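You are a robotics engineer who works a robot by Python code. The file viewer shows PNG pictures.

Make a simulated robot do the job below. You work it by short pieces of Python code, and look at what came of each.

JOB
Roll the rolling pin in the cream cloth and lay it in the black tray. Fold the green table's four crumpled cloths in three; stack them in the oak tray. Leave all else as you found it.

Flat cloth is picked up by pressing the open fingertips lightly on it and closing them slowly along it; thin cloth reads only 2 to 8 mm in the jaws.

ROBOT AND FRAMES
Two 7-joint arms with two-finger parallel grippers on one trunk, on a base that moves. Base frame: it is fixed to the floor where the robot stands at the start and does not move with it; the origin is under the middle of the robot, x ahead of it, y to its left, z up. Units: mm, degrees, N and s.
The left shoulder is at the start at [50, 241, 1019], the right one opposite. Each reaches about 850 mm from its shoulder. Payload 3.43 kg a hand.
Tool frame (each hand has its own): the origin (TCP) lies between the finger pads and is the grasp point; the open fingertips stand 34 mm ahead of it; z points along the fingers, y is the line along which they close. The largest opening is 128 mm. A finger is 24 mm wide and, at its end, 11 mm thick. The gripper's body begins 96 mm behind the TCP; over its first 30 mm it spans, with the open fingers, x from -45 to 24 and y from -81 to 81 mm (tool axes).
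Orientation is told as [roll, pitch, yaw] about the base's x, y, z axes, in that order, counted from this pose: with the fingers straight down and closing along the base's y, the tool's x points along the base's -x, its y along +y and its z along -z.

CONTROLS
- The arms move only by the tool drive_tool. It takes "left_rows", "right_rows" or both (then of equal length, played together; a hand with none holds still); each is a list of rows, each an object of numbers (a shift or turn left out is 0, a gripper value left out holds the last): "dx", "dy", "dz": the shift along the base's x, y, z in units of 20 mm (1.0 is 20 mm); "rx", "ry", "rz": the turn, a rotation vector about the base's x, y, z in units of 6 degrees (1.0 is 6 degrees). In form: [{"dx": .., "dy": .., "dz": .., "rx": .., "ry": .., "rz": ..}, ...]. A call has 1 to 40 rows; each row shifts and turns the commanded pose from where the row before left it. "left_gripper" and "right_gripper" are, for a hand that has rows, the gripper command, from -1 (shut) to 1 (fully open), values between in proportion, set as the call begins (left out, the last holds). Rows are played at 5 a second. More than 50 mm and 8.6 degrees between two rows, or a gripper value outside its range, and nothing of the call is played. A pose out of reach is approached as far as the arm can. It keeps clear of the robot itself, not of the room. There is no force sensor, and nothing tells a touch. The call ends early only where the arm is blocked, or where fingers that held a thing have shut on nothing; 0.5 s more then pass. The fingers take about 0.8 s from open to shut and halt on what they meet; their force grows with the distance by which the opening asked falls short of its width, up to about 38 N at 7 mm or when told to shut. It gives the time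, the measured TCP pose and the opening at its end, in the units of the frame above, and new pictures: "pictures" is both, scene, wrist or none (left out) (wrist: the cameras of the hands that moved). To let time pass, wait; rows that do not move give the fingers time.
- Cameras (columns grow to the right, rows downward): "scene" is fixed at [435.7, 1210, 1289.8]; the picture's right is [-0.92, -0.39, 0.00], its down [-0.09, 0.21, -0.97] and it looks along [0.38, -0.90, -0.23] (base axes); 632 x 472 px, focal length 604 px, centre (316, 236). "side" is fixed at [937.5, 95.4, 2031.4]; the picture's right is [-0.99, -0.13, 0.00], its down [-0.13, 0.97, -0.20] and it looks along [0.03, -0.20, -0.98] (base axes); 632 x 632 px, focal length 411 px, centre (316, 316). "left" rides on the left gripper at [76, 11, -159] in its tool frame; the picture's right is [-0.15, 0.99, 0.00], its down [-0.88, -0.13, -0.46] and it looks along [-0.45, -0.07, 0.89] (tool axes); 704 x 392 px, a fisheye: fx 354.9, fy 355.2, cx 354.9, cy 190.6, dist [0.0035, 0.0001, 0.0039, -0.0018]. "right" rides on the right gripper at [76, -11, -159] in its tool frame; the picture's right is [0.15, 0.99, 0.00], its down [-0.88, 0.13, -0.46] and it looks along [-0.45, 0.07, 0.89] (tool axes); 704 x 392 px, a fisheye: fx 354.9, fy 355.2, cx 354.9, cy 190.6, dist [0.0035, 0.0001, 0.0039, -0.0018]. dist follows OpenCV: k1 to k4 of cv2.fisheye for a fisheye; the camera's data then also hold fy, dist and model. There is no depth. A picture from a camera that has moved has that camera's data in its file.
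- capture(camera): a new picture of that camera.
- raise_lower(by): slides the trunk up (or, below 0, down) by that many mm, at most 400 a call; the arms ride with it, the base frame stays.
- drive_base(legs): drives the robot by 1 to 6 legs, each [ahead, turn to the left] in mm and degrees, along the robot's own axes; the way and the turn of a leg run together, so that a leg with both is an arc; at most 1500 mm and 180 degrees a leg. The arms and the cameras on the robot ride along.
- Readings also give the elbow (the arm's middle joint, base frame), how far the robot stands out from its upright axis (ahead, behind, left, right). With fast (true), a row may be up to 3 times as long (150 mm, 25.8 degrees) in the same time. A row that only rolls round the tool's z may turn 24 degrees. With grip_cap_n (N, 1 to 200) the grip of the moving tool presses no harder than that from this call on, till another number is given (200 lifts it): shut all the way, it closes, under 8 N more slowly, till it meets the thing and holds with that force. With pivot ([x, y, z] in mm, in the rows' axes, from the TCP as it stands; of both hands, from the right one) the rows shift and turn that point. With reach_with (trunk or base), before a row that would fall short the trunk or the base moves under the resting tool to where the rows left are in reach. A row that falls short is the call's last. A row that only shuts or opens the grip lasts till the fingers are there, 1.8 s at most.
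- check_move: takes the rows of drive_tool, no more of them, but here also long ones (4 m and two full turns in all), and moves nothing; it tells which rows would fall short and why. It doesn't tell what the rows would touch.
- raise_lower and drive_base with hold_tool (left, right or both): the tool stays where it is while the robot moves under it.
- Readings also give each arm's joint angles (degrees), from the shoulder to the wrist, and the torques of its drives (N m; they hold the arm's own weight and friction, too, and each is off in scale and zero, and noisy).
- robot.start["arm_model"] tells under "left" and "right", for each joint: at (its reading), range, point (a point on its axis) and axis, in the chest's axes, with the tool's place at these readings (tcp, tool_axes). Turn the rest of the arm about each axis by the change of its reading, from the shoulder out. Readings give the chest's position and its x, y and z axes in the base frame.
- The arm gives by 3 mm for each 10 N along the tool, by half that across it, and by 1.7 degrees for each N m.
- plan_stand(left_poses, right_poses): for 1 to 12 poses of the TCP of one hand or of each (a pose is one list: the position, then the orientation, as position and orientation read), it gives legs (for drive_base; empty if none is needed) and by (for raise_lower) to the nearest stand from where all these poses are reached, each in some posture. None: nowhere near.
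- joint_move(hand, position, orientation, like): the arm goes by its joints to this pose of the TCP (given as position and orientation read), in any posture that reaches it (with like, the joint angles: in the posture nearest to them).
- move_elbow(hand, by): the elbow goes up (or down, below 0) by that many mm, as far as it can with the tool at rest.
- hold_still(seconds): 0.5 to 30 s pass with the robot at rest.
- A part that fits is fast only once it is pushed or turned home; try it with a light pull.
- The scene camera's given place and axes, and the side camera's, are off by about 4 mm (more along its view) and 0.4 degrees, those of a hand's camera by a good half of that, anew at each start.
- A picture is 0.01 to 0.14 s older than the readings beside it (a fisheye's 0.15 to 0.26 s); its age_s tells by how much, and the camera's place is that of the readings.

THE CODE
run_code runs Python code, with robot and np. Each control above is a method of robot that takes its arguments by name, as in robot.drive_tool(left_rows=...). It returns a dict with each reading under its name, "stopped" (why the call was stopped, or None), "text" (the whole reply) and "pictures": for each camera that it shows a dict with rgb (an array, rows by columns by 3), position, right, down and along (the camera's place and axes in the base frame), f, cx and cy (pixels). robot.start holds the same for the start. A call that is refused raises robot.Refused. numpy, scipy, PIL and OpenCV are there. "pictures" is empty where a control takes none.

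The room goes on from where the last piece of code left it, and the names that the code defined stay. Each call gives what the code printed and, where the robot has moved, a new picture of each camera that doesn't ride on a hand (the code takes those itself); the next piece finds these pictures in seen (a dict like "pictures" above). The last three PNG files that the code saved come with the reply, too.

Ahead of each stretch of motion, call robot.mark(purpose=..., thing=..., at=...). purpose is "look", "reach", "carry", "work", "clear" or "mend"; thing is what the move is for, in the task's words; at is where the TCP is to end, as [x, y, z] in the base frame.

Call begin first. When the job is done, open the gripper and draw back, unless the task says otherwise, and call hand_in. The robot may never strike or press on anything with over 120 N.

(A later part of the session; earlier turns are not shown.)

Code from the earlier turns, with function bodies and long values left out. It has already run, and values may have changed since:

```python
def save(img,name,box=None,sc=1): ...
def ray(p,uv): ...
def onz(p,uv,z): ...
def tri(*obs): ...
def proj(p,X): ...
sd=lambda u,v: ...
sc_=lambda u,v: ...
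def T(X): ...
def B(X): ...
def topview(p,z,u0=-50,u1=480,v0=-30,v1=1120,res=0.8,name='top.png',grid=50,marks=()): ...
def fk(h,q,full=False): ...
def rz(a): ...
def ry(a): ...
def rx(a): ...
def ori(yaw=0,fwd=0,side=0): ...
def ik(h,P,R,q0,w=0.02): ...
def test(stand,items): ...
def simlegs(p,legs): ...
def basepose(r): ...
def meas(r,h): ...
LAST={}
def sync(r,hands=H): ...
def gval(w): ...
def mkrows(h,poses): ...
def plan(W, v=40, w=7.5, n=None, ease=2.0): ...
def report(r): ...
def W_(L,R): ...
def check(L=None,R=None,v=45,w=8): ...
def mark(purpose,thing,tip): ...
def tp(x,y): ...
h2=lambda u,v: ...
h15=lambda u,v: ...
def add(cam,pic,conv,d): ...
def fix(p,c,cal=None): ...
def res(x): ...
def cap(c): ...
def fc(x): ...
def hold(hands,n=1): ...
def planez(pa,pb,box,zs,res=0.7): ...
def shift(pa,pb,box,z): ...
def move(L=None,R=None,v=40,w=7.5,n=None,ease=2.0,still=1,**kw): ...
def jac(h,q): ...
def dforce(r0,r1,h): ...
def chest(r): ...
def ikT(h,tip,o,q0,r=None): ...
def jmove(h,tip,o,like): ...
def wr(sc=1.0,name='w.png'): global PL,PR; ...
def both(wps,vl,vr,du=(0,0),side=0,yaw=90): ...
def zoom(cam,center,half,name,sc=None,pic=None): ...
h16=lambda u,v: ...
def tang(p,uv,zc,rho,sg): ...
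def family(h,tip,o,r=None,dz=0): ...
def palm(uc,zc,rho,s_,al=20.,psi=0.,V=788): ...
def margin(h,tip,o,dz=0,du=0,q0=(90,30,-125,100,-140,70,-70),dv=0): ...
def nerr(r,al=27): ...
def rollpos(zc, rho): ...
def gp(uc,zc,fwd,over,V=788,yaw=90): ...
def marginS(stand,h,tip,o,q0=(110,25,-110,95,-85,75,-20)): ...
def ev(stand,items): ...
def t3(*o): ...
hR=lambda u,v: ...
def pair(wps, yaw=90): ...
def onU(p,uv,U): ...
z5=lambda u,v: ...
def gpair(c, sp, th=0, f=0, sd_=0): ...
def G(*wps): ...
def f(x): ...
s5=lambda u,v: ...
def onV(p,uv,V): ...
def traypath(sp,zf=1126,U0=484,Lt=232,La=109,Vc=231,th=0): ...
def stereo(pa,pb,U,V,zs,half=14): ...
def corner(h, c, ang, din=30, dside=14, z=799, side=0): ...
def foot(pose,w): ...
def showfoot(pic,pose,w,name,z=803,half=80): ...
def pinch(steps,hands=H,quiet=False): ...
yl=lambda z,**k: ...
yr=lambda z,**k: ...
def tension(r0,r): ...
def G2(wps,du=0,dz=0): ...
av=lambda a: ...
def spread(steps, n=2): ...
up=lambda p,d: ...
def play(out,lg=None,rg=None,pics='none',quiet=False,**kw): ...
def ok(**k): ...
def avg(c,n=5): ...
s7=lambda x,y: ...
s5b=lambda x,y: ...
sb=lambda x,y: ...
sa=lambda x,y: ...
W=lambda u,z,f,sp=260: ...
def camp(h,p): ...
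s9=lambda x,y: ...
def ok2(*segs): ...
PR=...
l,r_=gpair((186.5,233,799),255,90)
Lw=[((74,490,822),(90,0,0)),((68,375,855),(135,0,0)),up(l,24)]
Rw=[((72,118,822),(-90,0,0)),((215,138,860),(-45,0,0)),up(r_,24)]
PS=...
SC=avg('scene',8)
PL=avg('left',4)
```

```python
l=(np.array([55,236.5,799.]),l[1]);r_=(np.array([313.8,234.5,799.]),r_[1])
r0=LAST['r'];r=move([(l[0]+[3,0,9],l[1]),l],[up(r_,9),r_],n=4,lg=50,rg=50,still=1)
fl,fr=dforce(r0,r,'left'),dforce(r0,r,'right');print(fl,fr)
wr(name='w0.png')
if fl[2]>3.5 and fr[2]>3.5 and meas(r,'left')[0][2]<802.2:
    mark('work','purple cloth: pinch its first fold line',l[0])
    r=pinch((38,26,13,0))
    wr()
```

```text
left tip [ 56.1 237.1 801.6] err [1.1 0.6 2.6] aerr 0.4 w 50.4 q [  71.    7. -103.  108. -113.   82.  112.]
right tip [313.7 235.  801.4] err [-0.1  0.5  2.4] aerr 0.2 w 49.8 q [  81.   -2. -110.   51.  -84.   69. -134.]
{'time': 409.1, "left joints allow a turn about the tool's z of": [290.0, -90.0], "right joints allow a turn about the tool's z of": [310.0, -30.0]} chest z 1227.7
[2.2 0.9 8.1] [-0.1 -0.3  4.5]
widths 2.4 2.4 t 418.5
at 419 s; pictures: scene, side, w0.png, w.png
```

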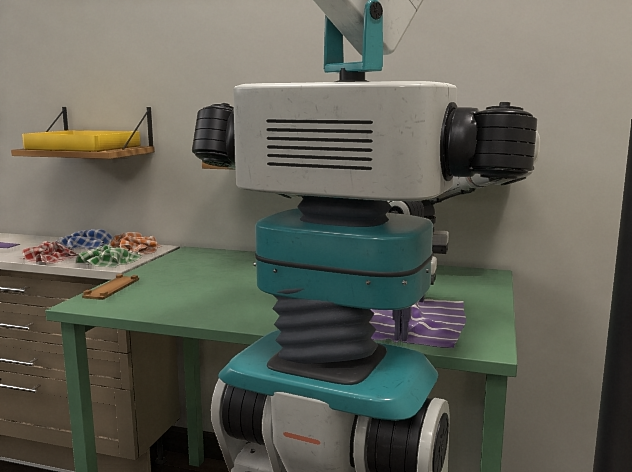

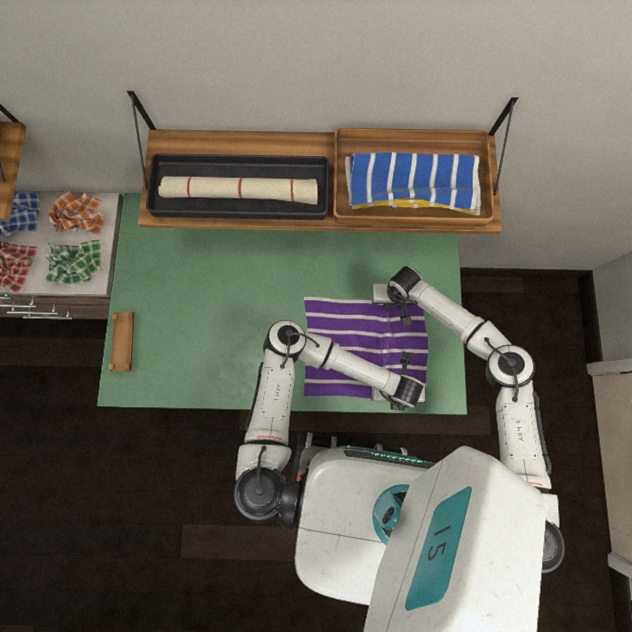

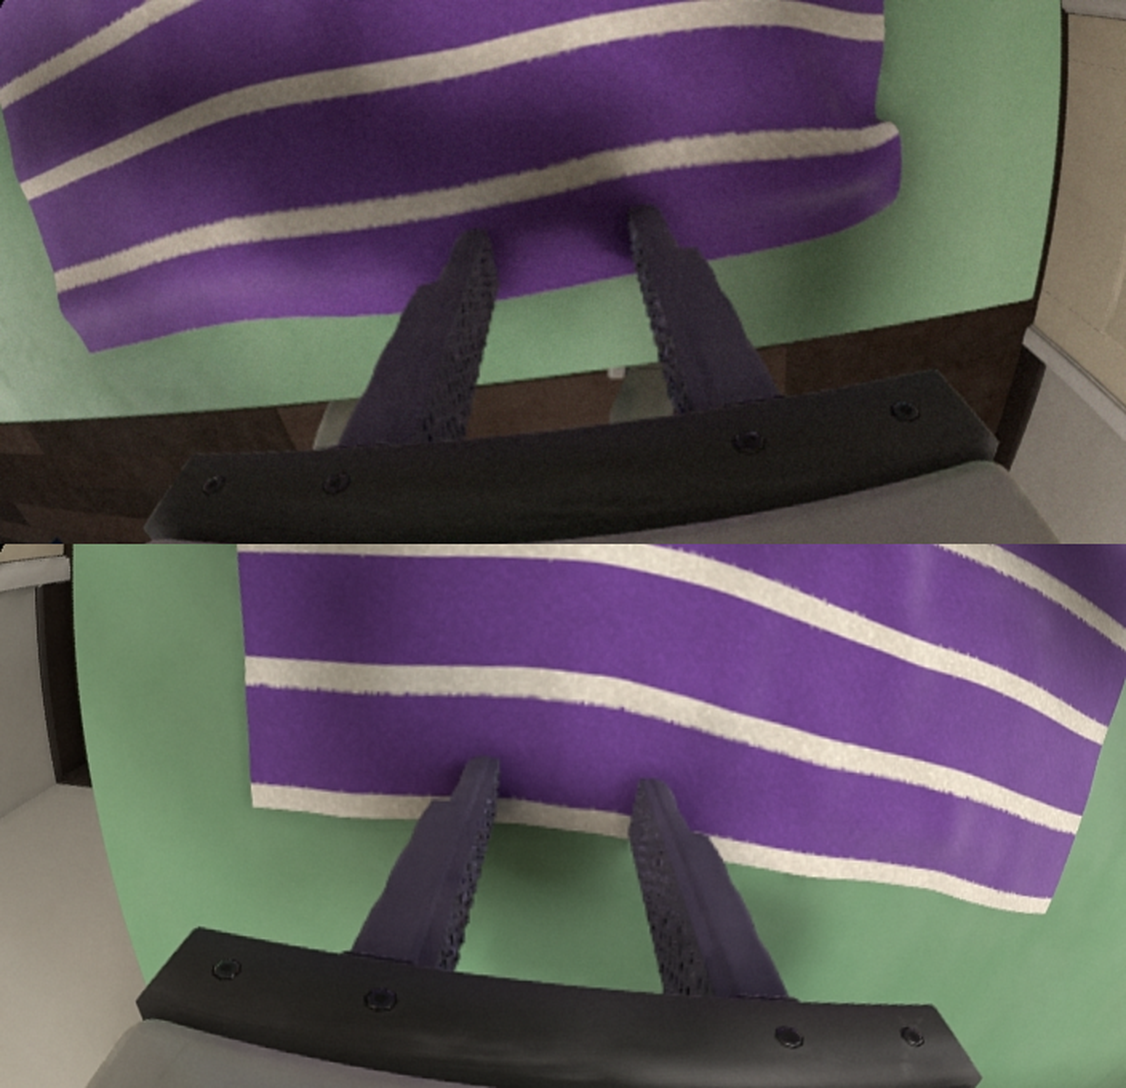

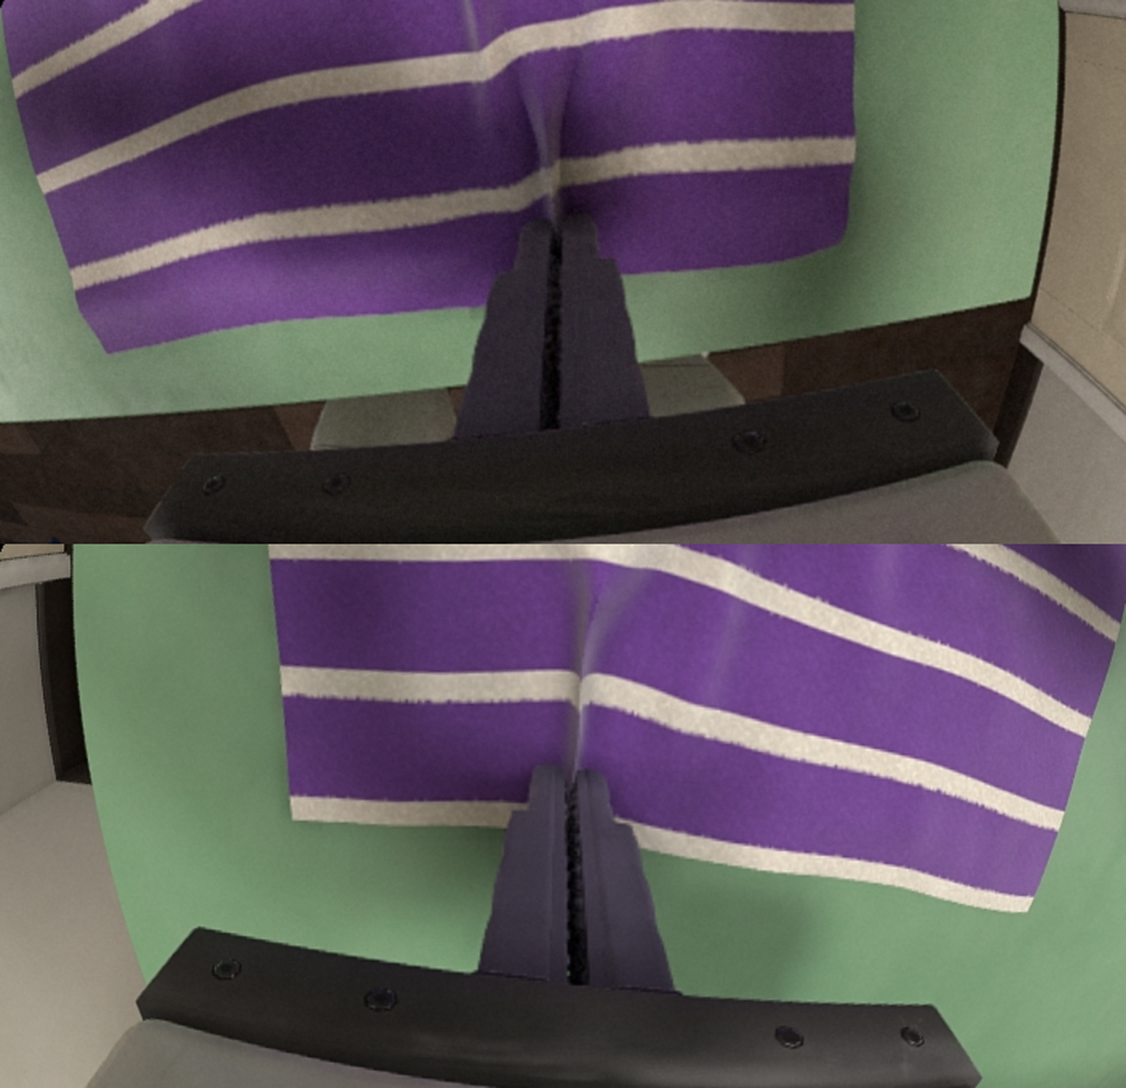

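```python
lift=[((184,240,860),258,90,0),((186,250,980),258,78,0),((198,250,1100),257,45,8),((232,240,1235),258,14,20),((285,232,1385),258,0,33)]
over,out_,back=traypath(259,zf=1146,Lt=245,La=111,U0=484)
vv=[26,36,40,40,40,34,24,13]
if ok2(dict(**G(*(lift+over)),v=vv,w=6.5),dict(**G(*out_),v=40)):
    mark('carry','purple cloth: to the oak tray',gpair(*over[-1])[0][0])
    r=move(**G(*(lift+over)),v=vv,w=6.5)
    r=robot.hold_still(seconds=1.0)
    wr();PS=avg('side',3);save(PS['rgb'],'b.png',(320,60,560,260),5);SC=avg('scene',3);save(SC['rgb'],'a.png',(300,0,520,170),5)
```

```text
38 every row is in reach
left tip [ 472.3  360.7 1410.4] err [ 0.3  0.2 -0.6] aerr 0.1 w 2.4 q [134.  17. -99.  62. -99.  79. -38.]
right tip [ 471.5  101.3 1410.8] err [-0.5 -0.2 -0.2] aerr 0.2 w 2.4 q [ 132.   16. -101.   54.  -87.   66.  -56.]
{'time': 425.2, "left joints allow a turn about the tool's z of": [130.0, -210.0], "right joints allow a turn about the tool's z of": [230.0, -110.0]} chest z 1228.0
at 427 s; pictures: scene, side, w.png, b.png, a.png
```

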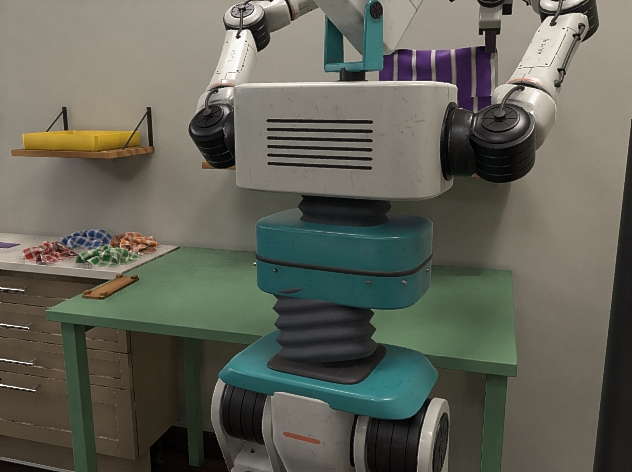

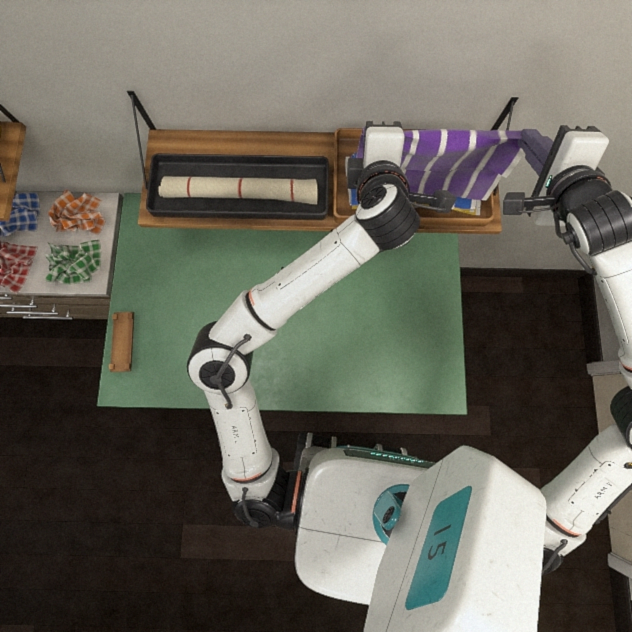

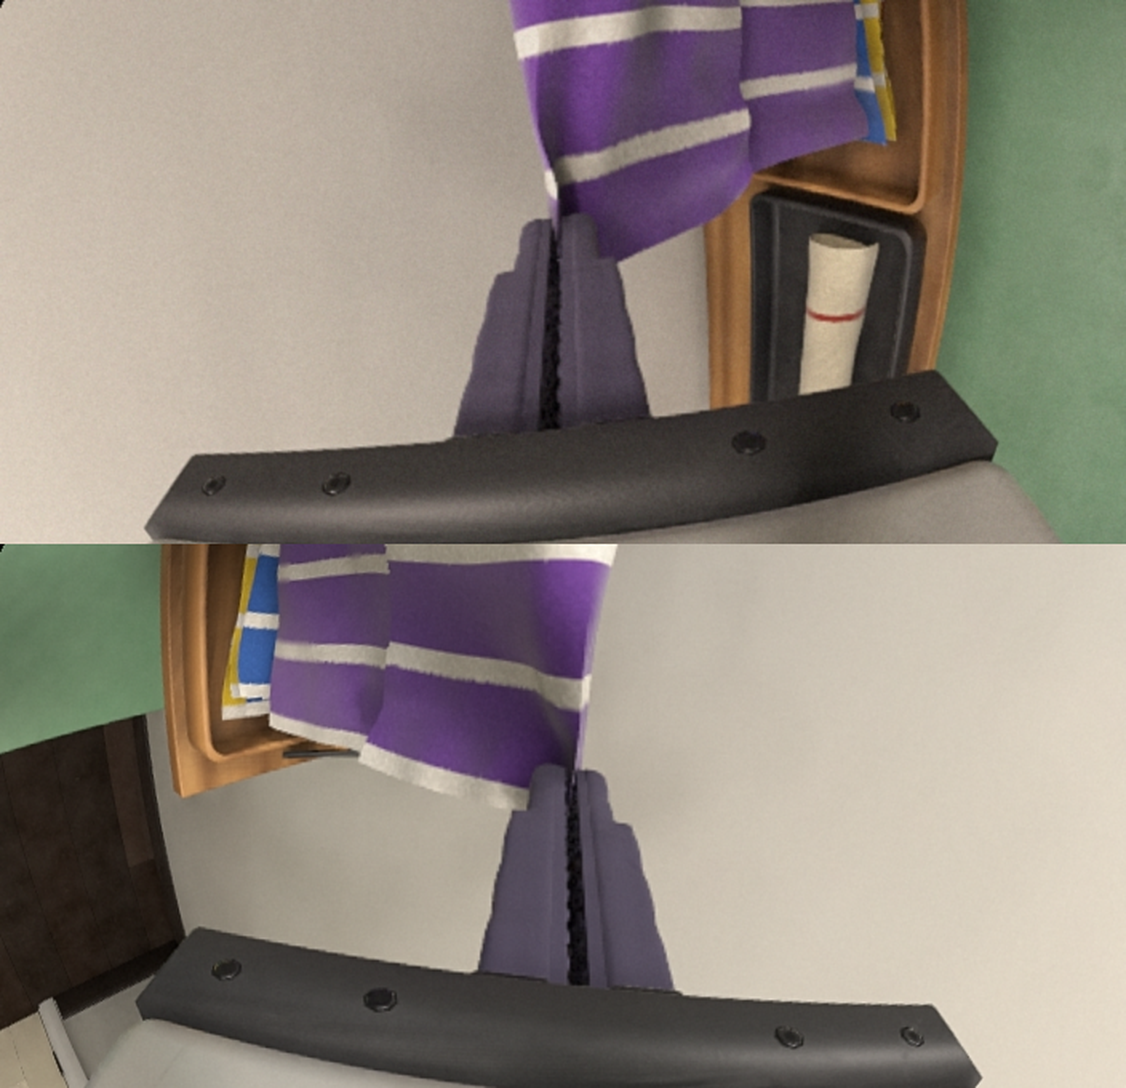

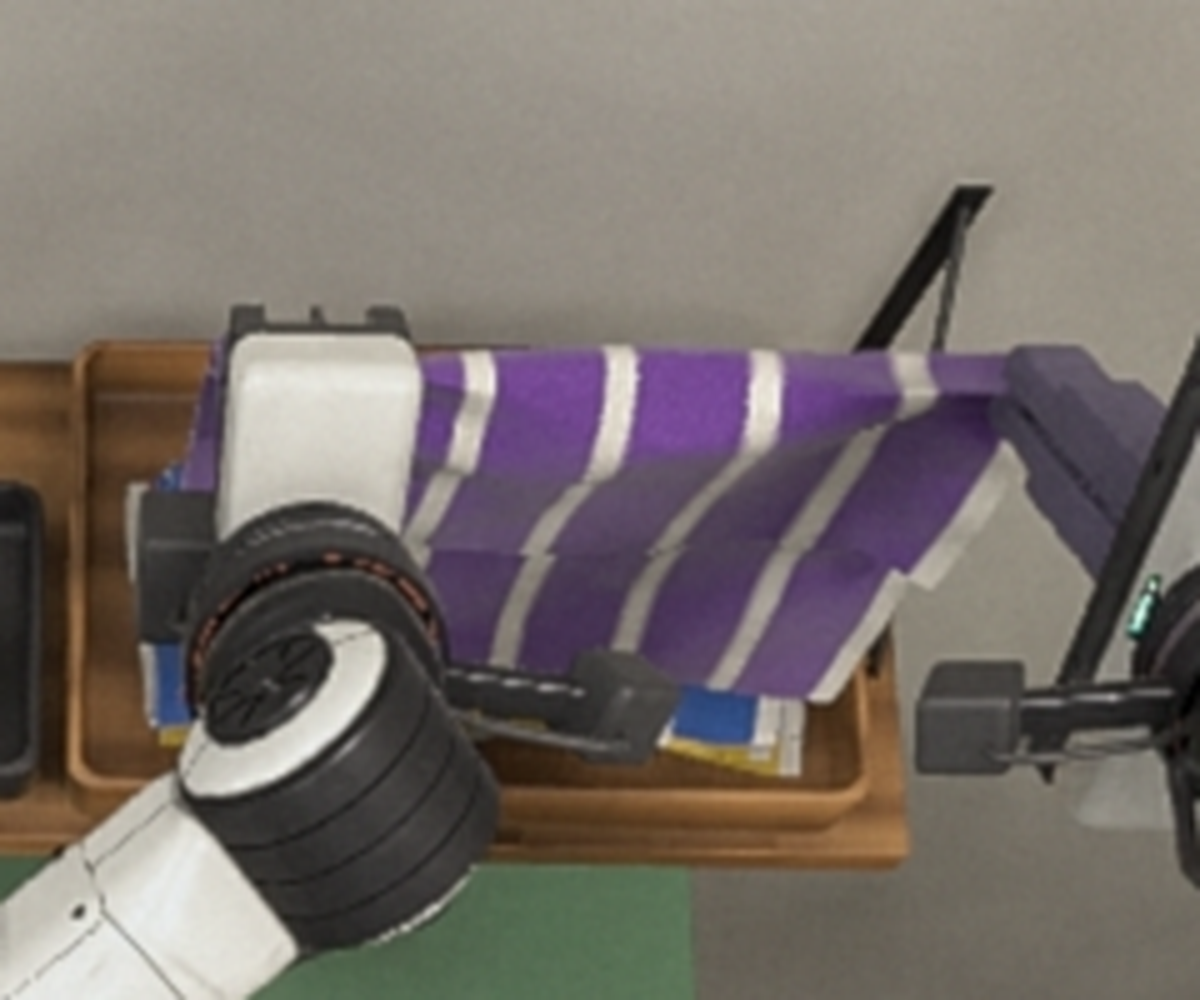

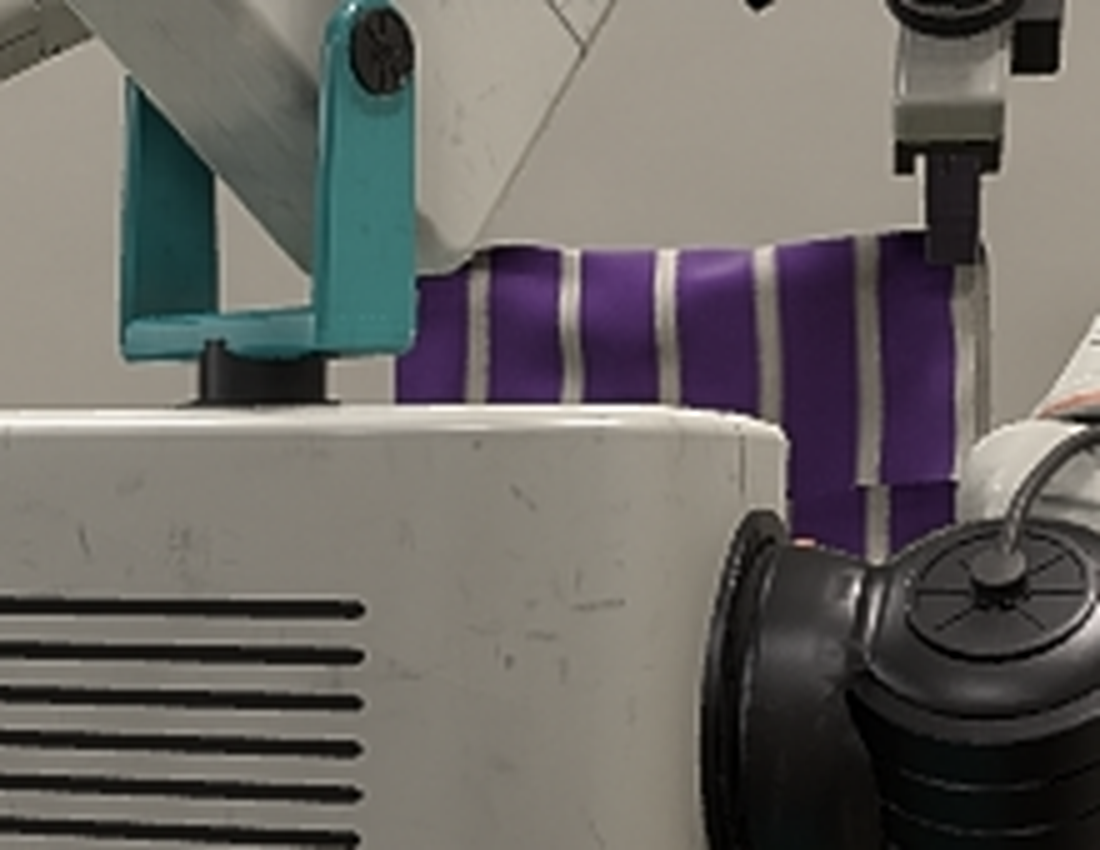

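```python
print('long s1',t3((PS,sb(720,688)),(PR,hR(275,652))),'cR',t3((PS,sb(830,702)),(PR,hR(269,727))),'A s1',t3((PS,sb(792,549)),(PR,hR(387,654)),(SC,sa(868,485))))
over,out_,back=traypath(259,zf=1144,Lt=244,La=111,U0=481,Vc=232);print(out_)
mark('work','purple cloth: fold it in three onto the stack',gpair(*out_[-1])[0][0])
r=move(**G(*out_),v=[12,12,16,20,18])
wr();PS=avg('side',3);save(PS['rgb'],'b.png',(320,60,560,260),5)
```

```text
long s1 (array([ 484.7,  121.8, 1171.1]), np.float64(0.4)) cR (array([ 481.5,   70.8, 1166.9]), np.float64(0.5)) A s1 (array([ 479.1,  135.8, 1295.2]), np.float64(1.8))
[((476, 232, 1393), 259, 0, 57), ((488, 232, 1383), 259, 0, 58), ((509, 232, 1368), 259, 0, 59), ((561, 232, 1316), 259, 0, 62), ((619, 232, 1258), 259, 0, 65)]
left tip [ 618.8  361.9 1257.3] err [-0.2  0.4 -0.7] aerr 0.3 w 2.4 q [ 113.   14. -108.   54. -119.   52.  -27.]
right tip [ 618.1  102.7 1257.7] err [-0.9  0.2 -0.3] aerr 0.4 w 2.4 q [ 109.    4. -106.   33.  -99.   39.  -56.]
{'time': 430.5, "left joints allow a turn about the tool's z of": [150.0, -220.0], "right joints allow a turn about the tool's z of": [230.0, -110.0]} chest z 1228.0
at 431 s; pictures: scene, side, w.png, b.png
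```

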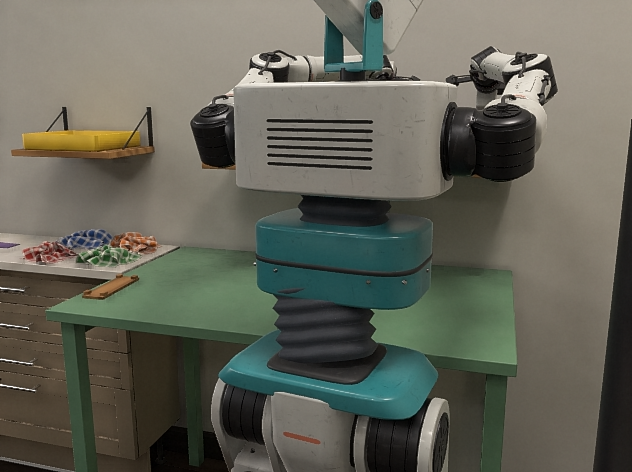

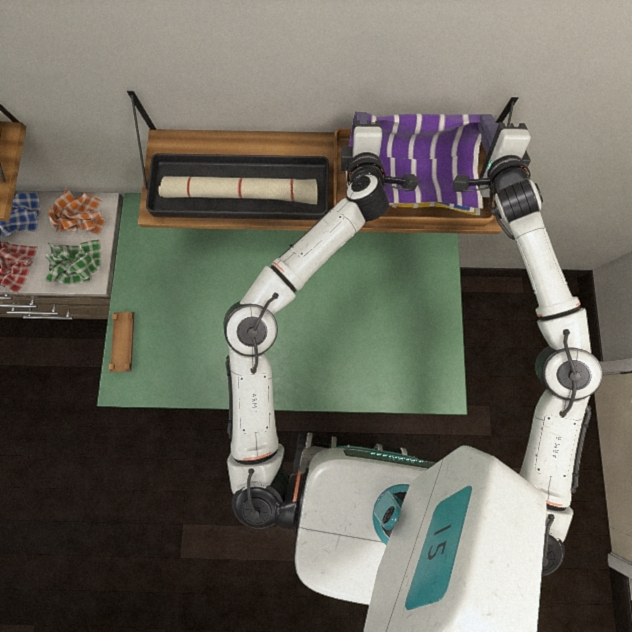

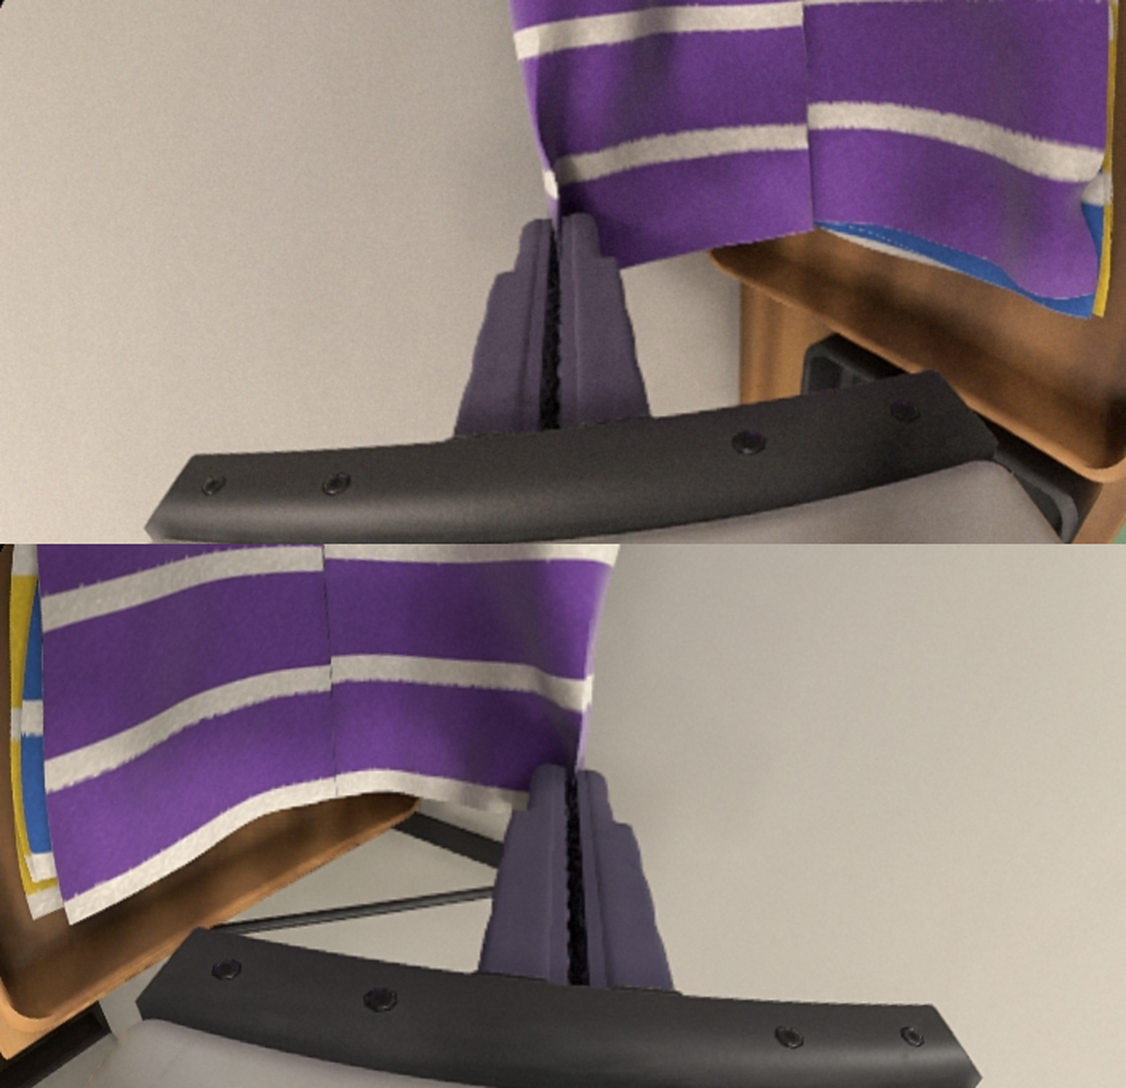

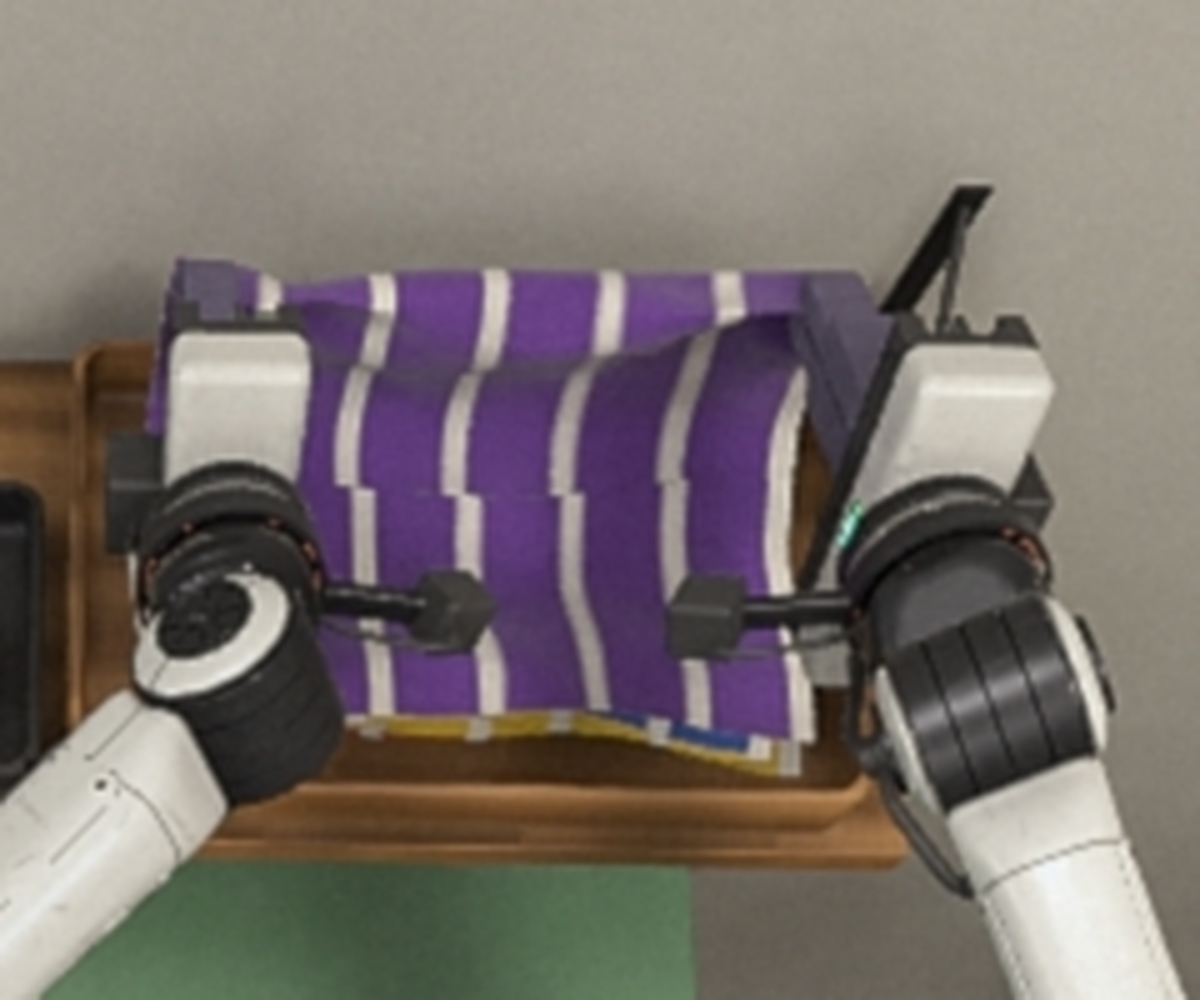

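```python
print('A s1',t3((PS,sb(672,483)),(PR,hR(331,668))))
print('A s2',t3((PS,sb(562,494)),(PR,hR(324,553))))
print('A s4',t3((PS,sb(347,487)),(PL,h16(802,14))))
print('first s1',t3((PS,sb(698,725)),(PR,hR(46,776))))
print('first s2',t3((PS,sb(597,708)),(PR,hR(43,614))))
print('first cR',t3((PS,sb(816,742)),(PR,hR(70,924))))
PL=avg('left',6);save(PL['rgb'][40:240,520:704],'a.png',None,5.5)
```

```text
A s1 (array([ 587.9,  139.1, 1167.4]), np.float64(0.9))
A s2 (array([ 592.1,  184.1, 1152.7]), np.float64(1.1))
A s4 (array([ 588.3,  286.3, 1159.4]), np.float64(0.8))
first s1 (array([ 481.4,  121.8, 1140.7]), np.float64(0.2))
first s2 (array([ 484.3,  171.1, 1149.7]), np.float64(0.2))
first cR (array([ 478.1,   64.3, 1132.3]), np.float64(0.7))
at 431 s; pictures: a.png
```

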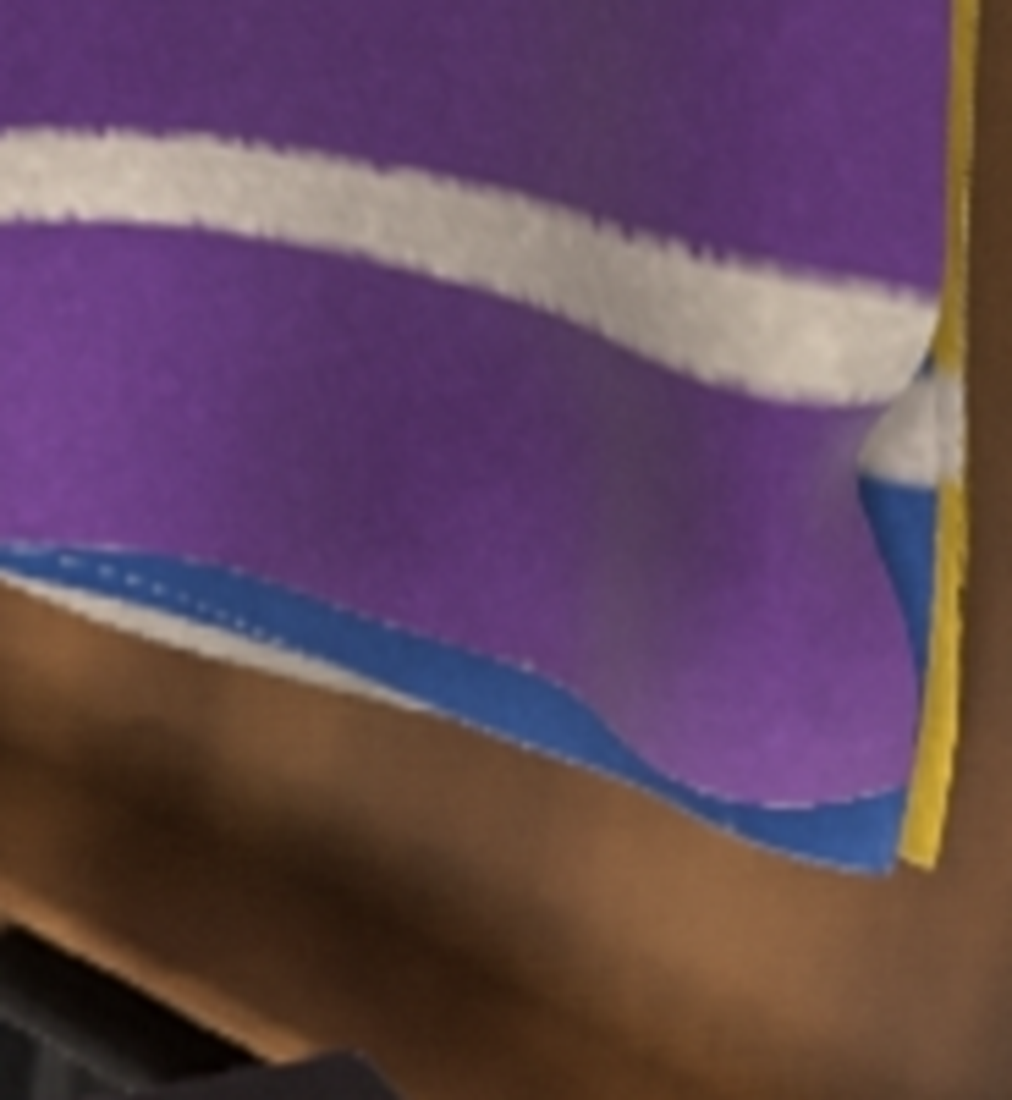

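```python
W=lambda u,z,f,sp=260:((u,232,z),sp,0,f)
back=[W(601,1252,63),W(554,1211,55),W(514,1177,46),W(483,1158,37)]
if ok2(dict(**G(*back),v=[14,18,18,14],w=5)):
    r=move(**G(*back),v=[14,18,18,14],w=5)
    wr();PS=avg('side',3);save(PS['rgb'],'b.png',(320,60,560,260),5)
```

```text
11 every row is in reach
left tip [ 483.   362.1 1157.4] err [-0.   0.1 -0.6] aerr 0.3 w 2.4 q [ 114.   22. -103.   73.  -99.   74.  -30.]
right tip [ 482.4  102.4 1157.6] err [-0.6  0.4 -0.4] aerr 0.1 w 2.4 q [ 115.   17. -107.   62.  -87.   63.  -52.]
{'time': 433.1, "left joints allow a turn about the tool's z of": [140.0, -200.0], "right joints allow a turn about the tool's z of": [220.0, -120.0]} chest z 1227.9
at 433 s; pictures: scene, side, w.png, b.png
```

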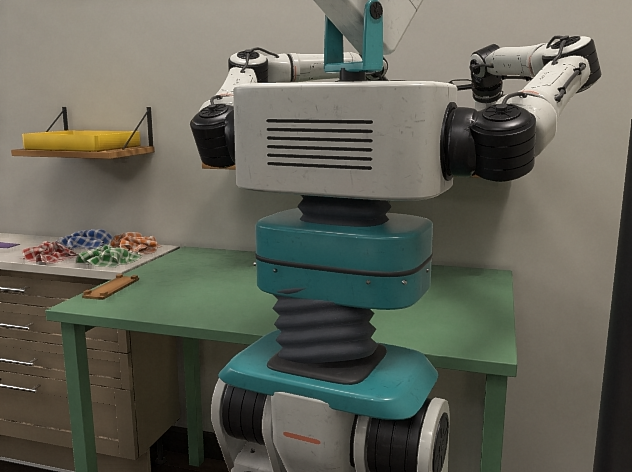

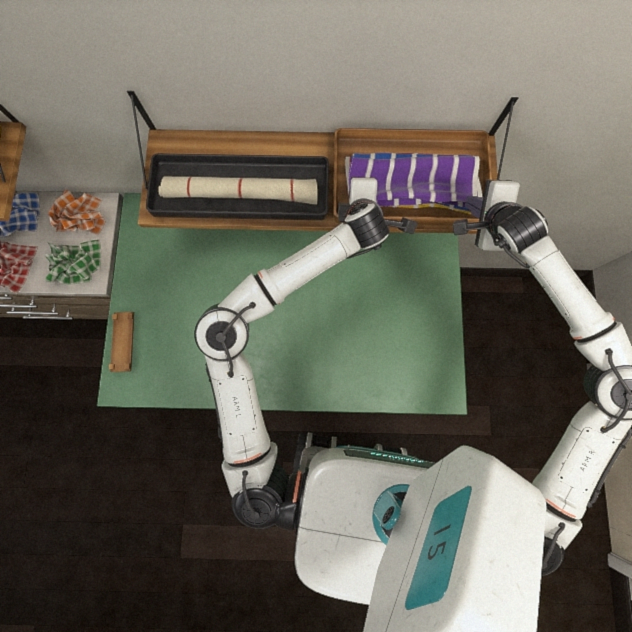

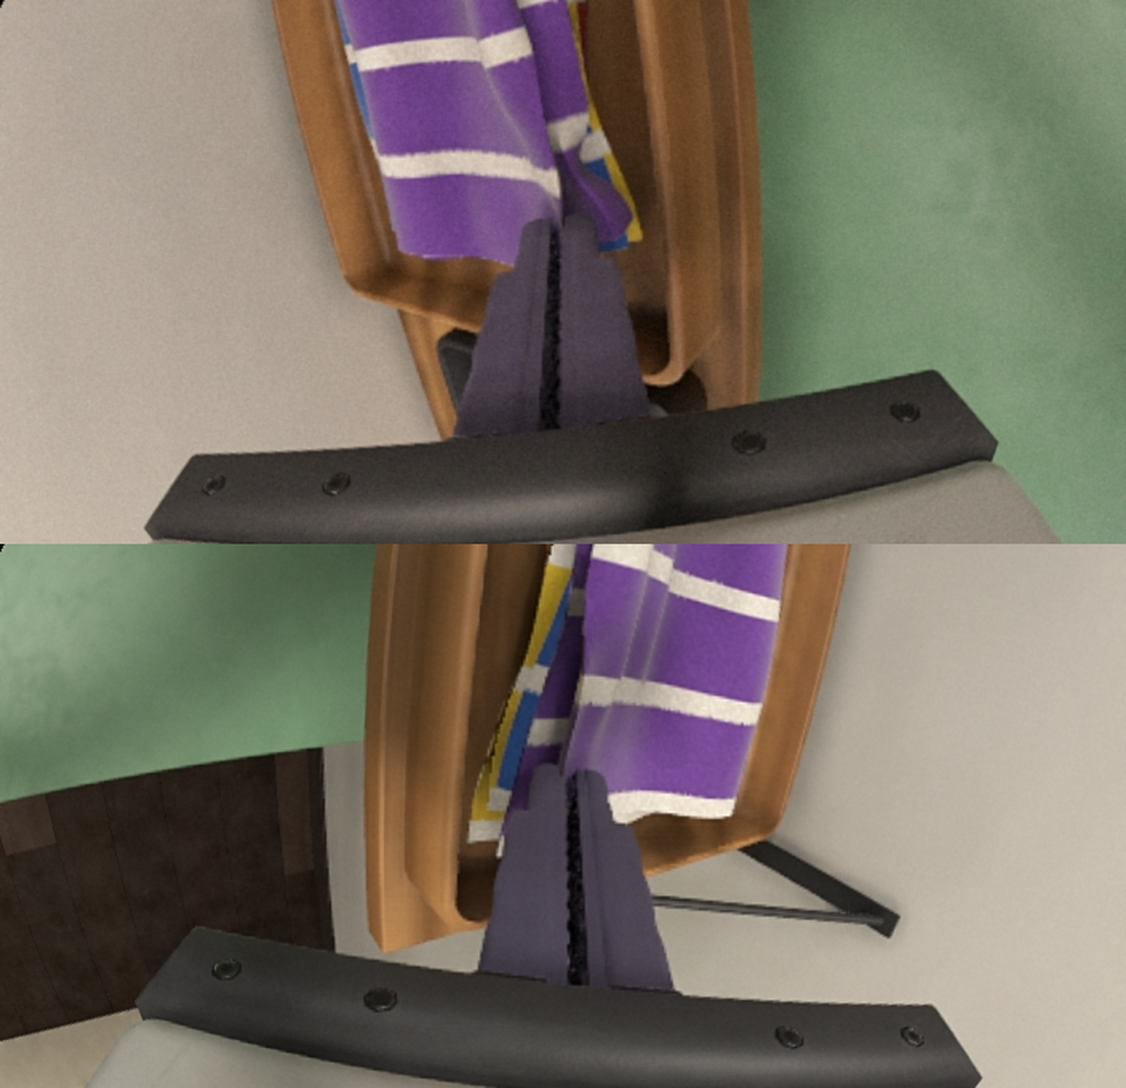

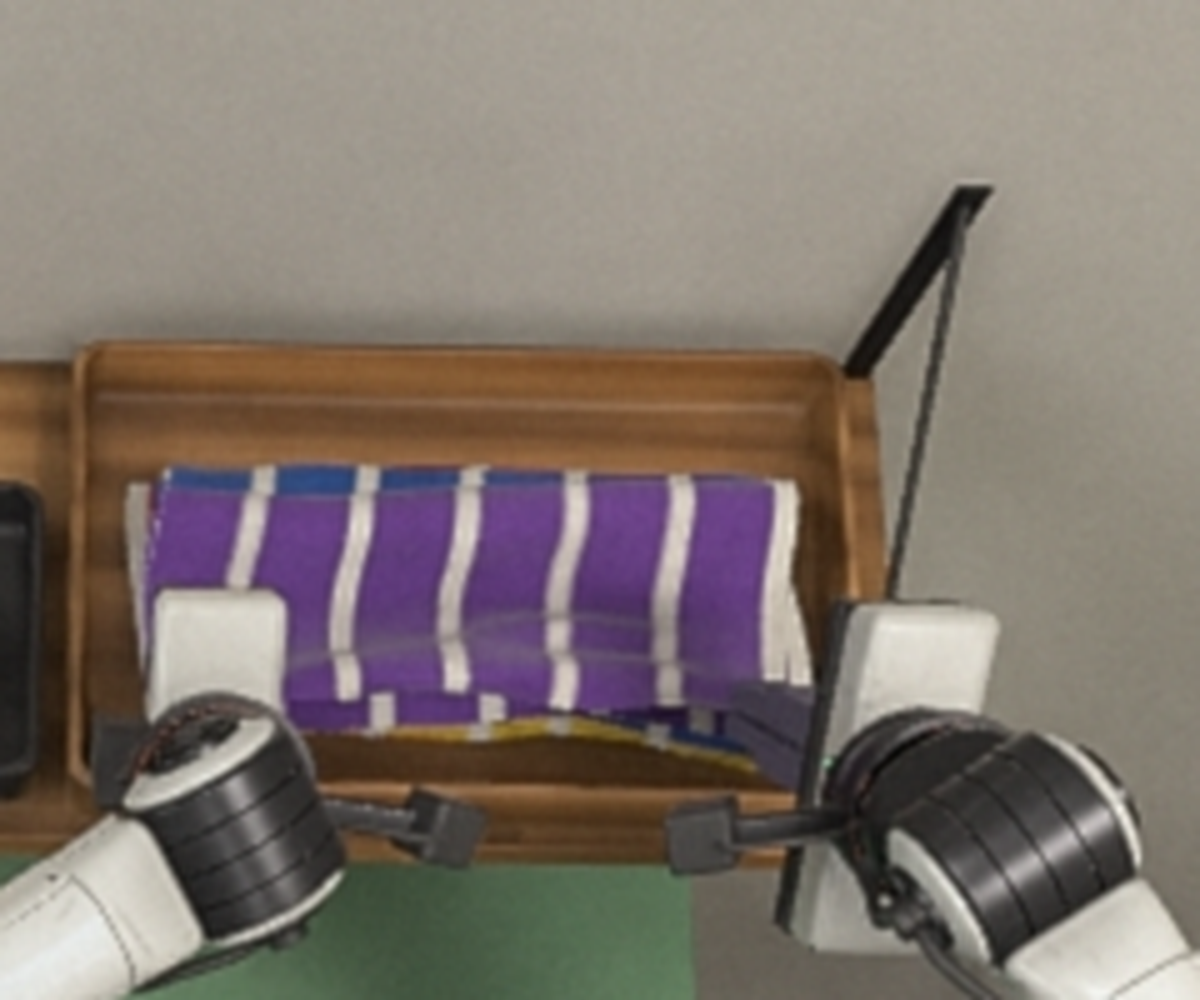

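```python
rel1=[W(480,1151,33,261)]
rel2=[W(475,1161,33),W(458,1189,34),W(415,1232,36)]
if ok2(dict(**G(*rel1),n=3),dict(**G(*rel2),v=[10,20,26])):
    mark('clear','purple cloth: let go of it on the stack',gpair(*rel2[-1])[0][0])
    r=move(**G(*rel1),n=3,lg=14,rg=14,still=0,quiet=True)
    r=move(**G(*rel2),v=[10,20,26])
    PL=avg('left',3);PR=avg('right',3);save(np.hstack([PL['rgb'][0:200,200:450],PR['rgb'][0:200,260:510]]),'a.png',None,2.5)
    PS=avg('side',6);save(PS['rgb'],'b.png',(320,100,520,250),6)
```

```text
10 every row is in reach
left tip [ 415.   362.7 1232.2] err [-0.   0.7  0.2] aerr 0.2 w 14.4 q [ 125.   25. -100.   82.  -92.   84.  -27.]
right tip [ 414.9  101.4 1232.4] err [-0.1 -0.6  0.4] aerr 0.1 w 14.4 q [ 125.   24. -104.   74.  -84.   73.  -48.]
{'time': 436.0, "left joints allow a turn about the tool's z of": [140.0, -200.0], "right joints allow a turn about the tool's z of": [220.0, -120.0]} chest z 1227.3
at 436 s; pictures: scene, side, a.png, b.png
```

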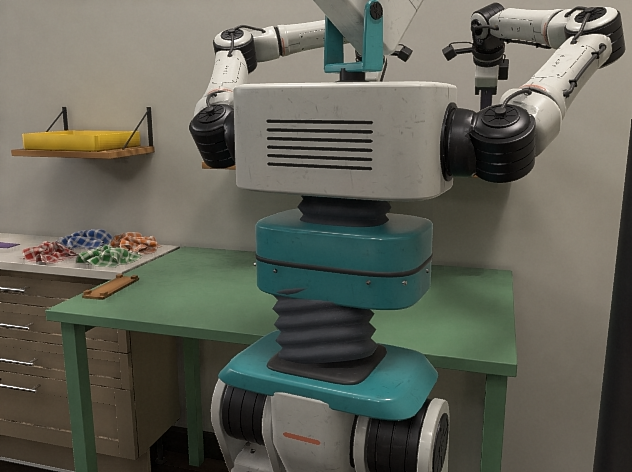

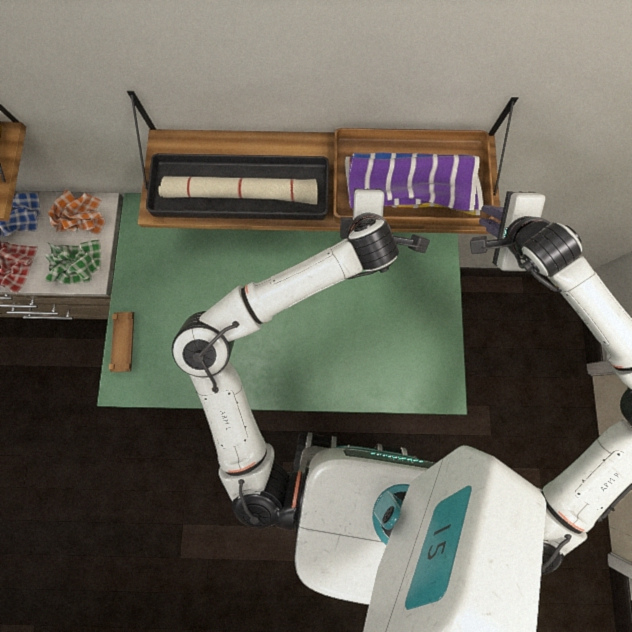

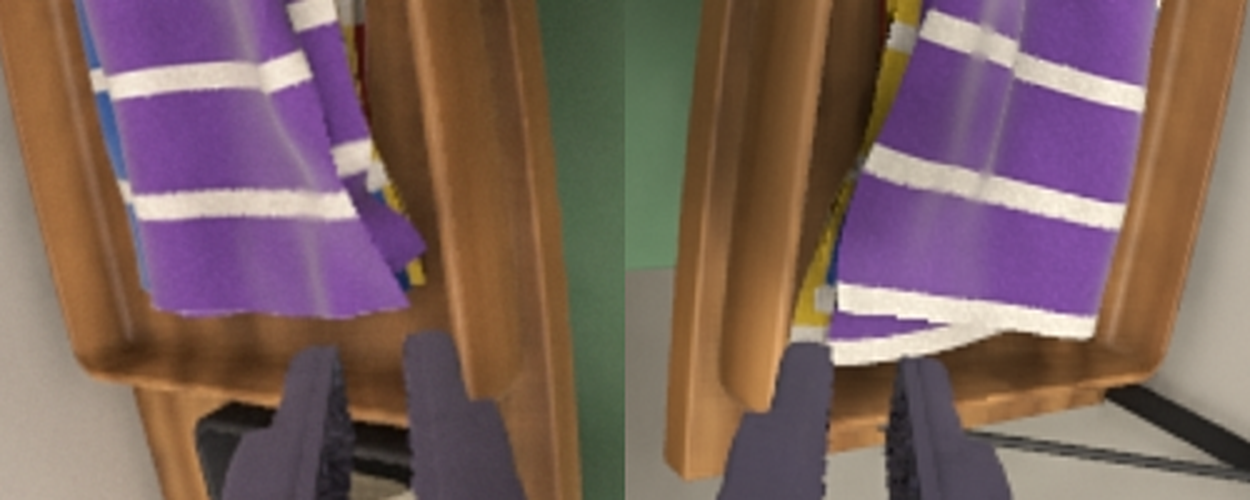

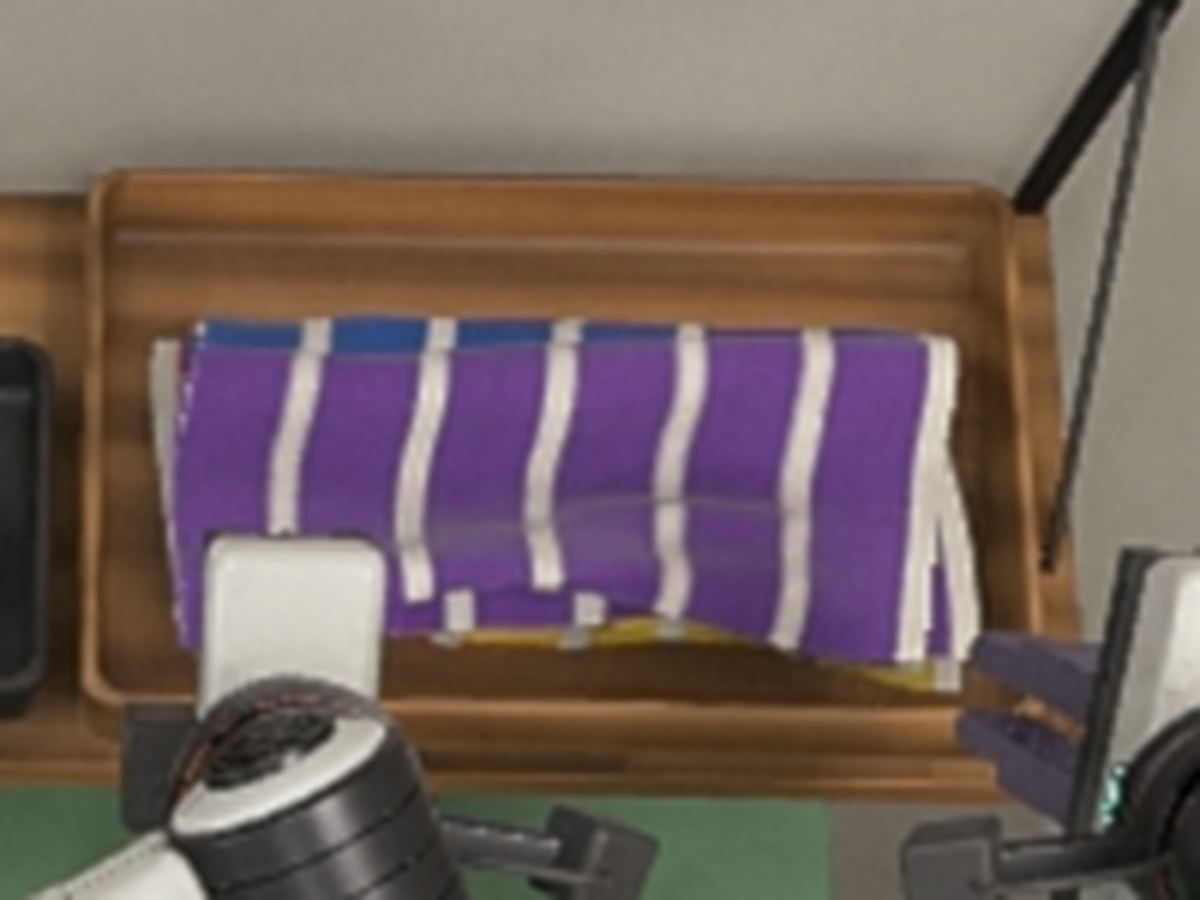

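```python
s6=lambda x,y:((x+.5)/6-.5+320,(y+.5)/6-.5+100)
aL=lambda x,y:((x+.5)/2.5-.5+200,(y+.5)/2.5-.5)
aR=lambda x,y:((x+.5)/2.5-.5-250+260,(y+.5)/2.5-.5)
for nm,a,b in (('s1 near',s6(787,648),aR(870,158)),('s1 far',s6(818,333),aR(1122,217)),('s2 near',s6(671,616),aR(927,24)),('s2 ridge',s6(670,498),aR(1017,56)),('s2 far',s6(692,340),aR(1143,99)),('cR near',s6(920,660),aR(839,308)),('cR far',s6(955,338),aR(1093,337))):
    print(nm,t3((PS,a),(PR,b)))
for nm,a,b in (('s4 near',s6(420,600),aL(307,67)),('s4 ridge',s6(413,540),aL(266,78)),('s4 far',s6(437,354),aL(110,87)),('s5 far',s6(313,350),aL(135,208)),('cL far',s6(200,348),aL(157,312)),('cL near',s6(183,648),aL(408,307))):
    print(nm,t3((PS,a),(PL,b)))
topview(PS,1150,420,700,20,900,0.7,'top.png')
```

```text
s1 near (array([ 464.6,  147.3, 1158.6]), np.float64(0.2))
s1 far (array([ 592.6,  133.4, 1165.4]), np.float64(0.5))
s2 near (array([ 473.7,  192.5, 1164.5]), np.float64(0.4))
s2 ridge (array([ 529.1,  188.4, 1151.5]), np.float64(0.4))
s2 far (array([ 586.5,  182.9, 1167.9]), np.float64(0.6))
cR near (array([ 460.4,   97.6, 1159.7]), np.float64(0.2))
cR far (array([ 592.1,   80.4, 1165.1]), np.float64(0.4))
s4 near (array([ 477.7,  287.7, 1163.3]), np.float64(0.5))
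s4 ridge (array([ 509.6,  288.4, 1149.4]), np.float64(1.3))
s4 far (array([ 583. ,  279.7, 1160.4]), np.float64(0.5))
s5 far (array([ 580.9,  329.1, 1163.1]), np.float64(1.6))
cL far (array([ 578.6,  372.9, 1166. ]), np.float64(1.5))
cL near (array([ 466.6,  374.9, 1143.3]), np.float64(0.6))
at 436 s; pictures: top.png
```

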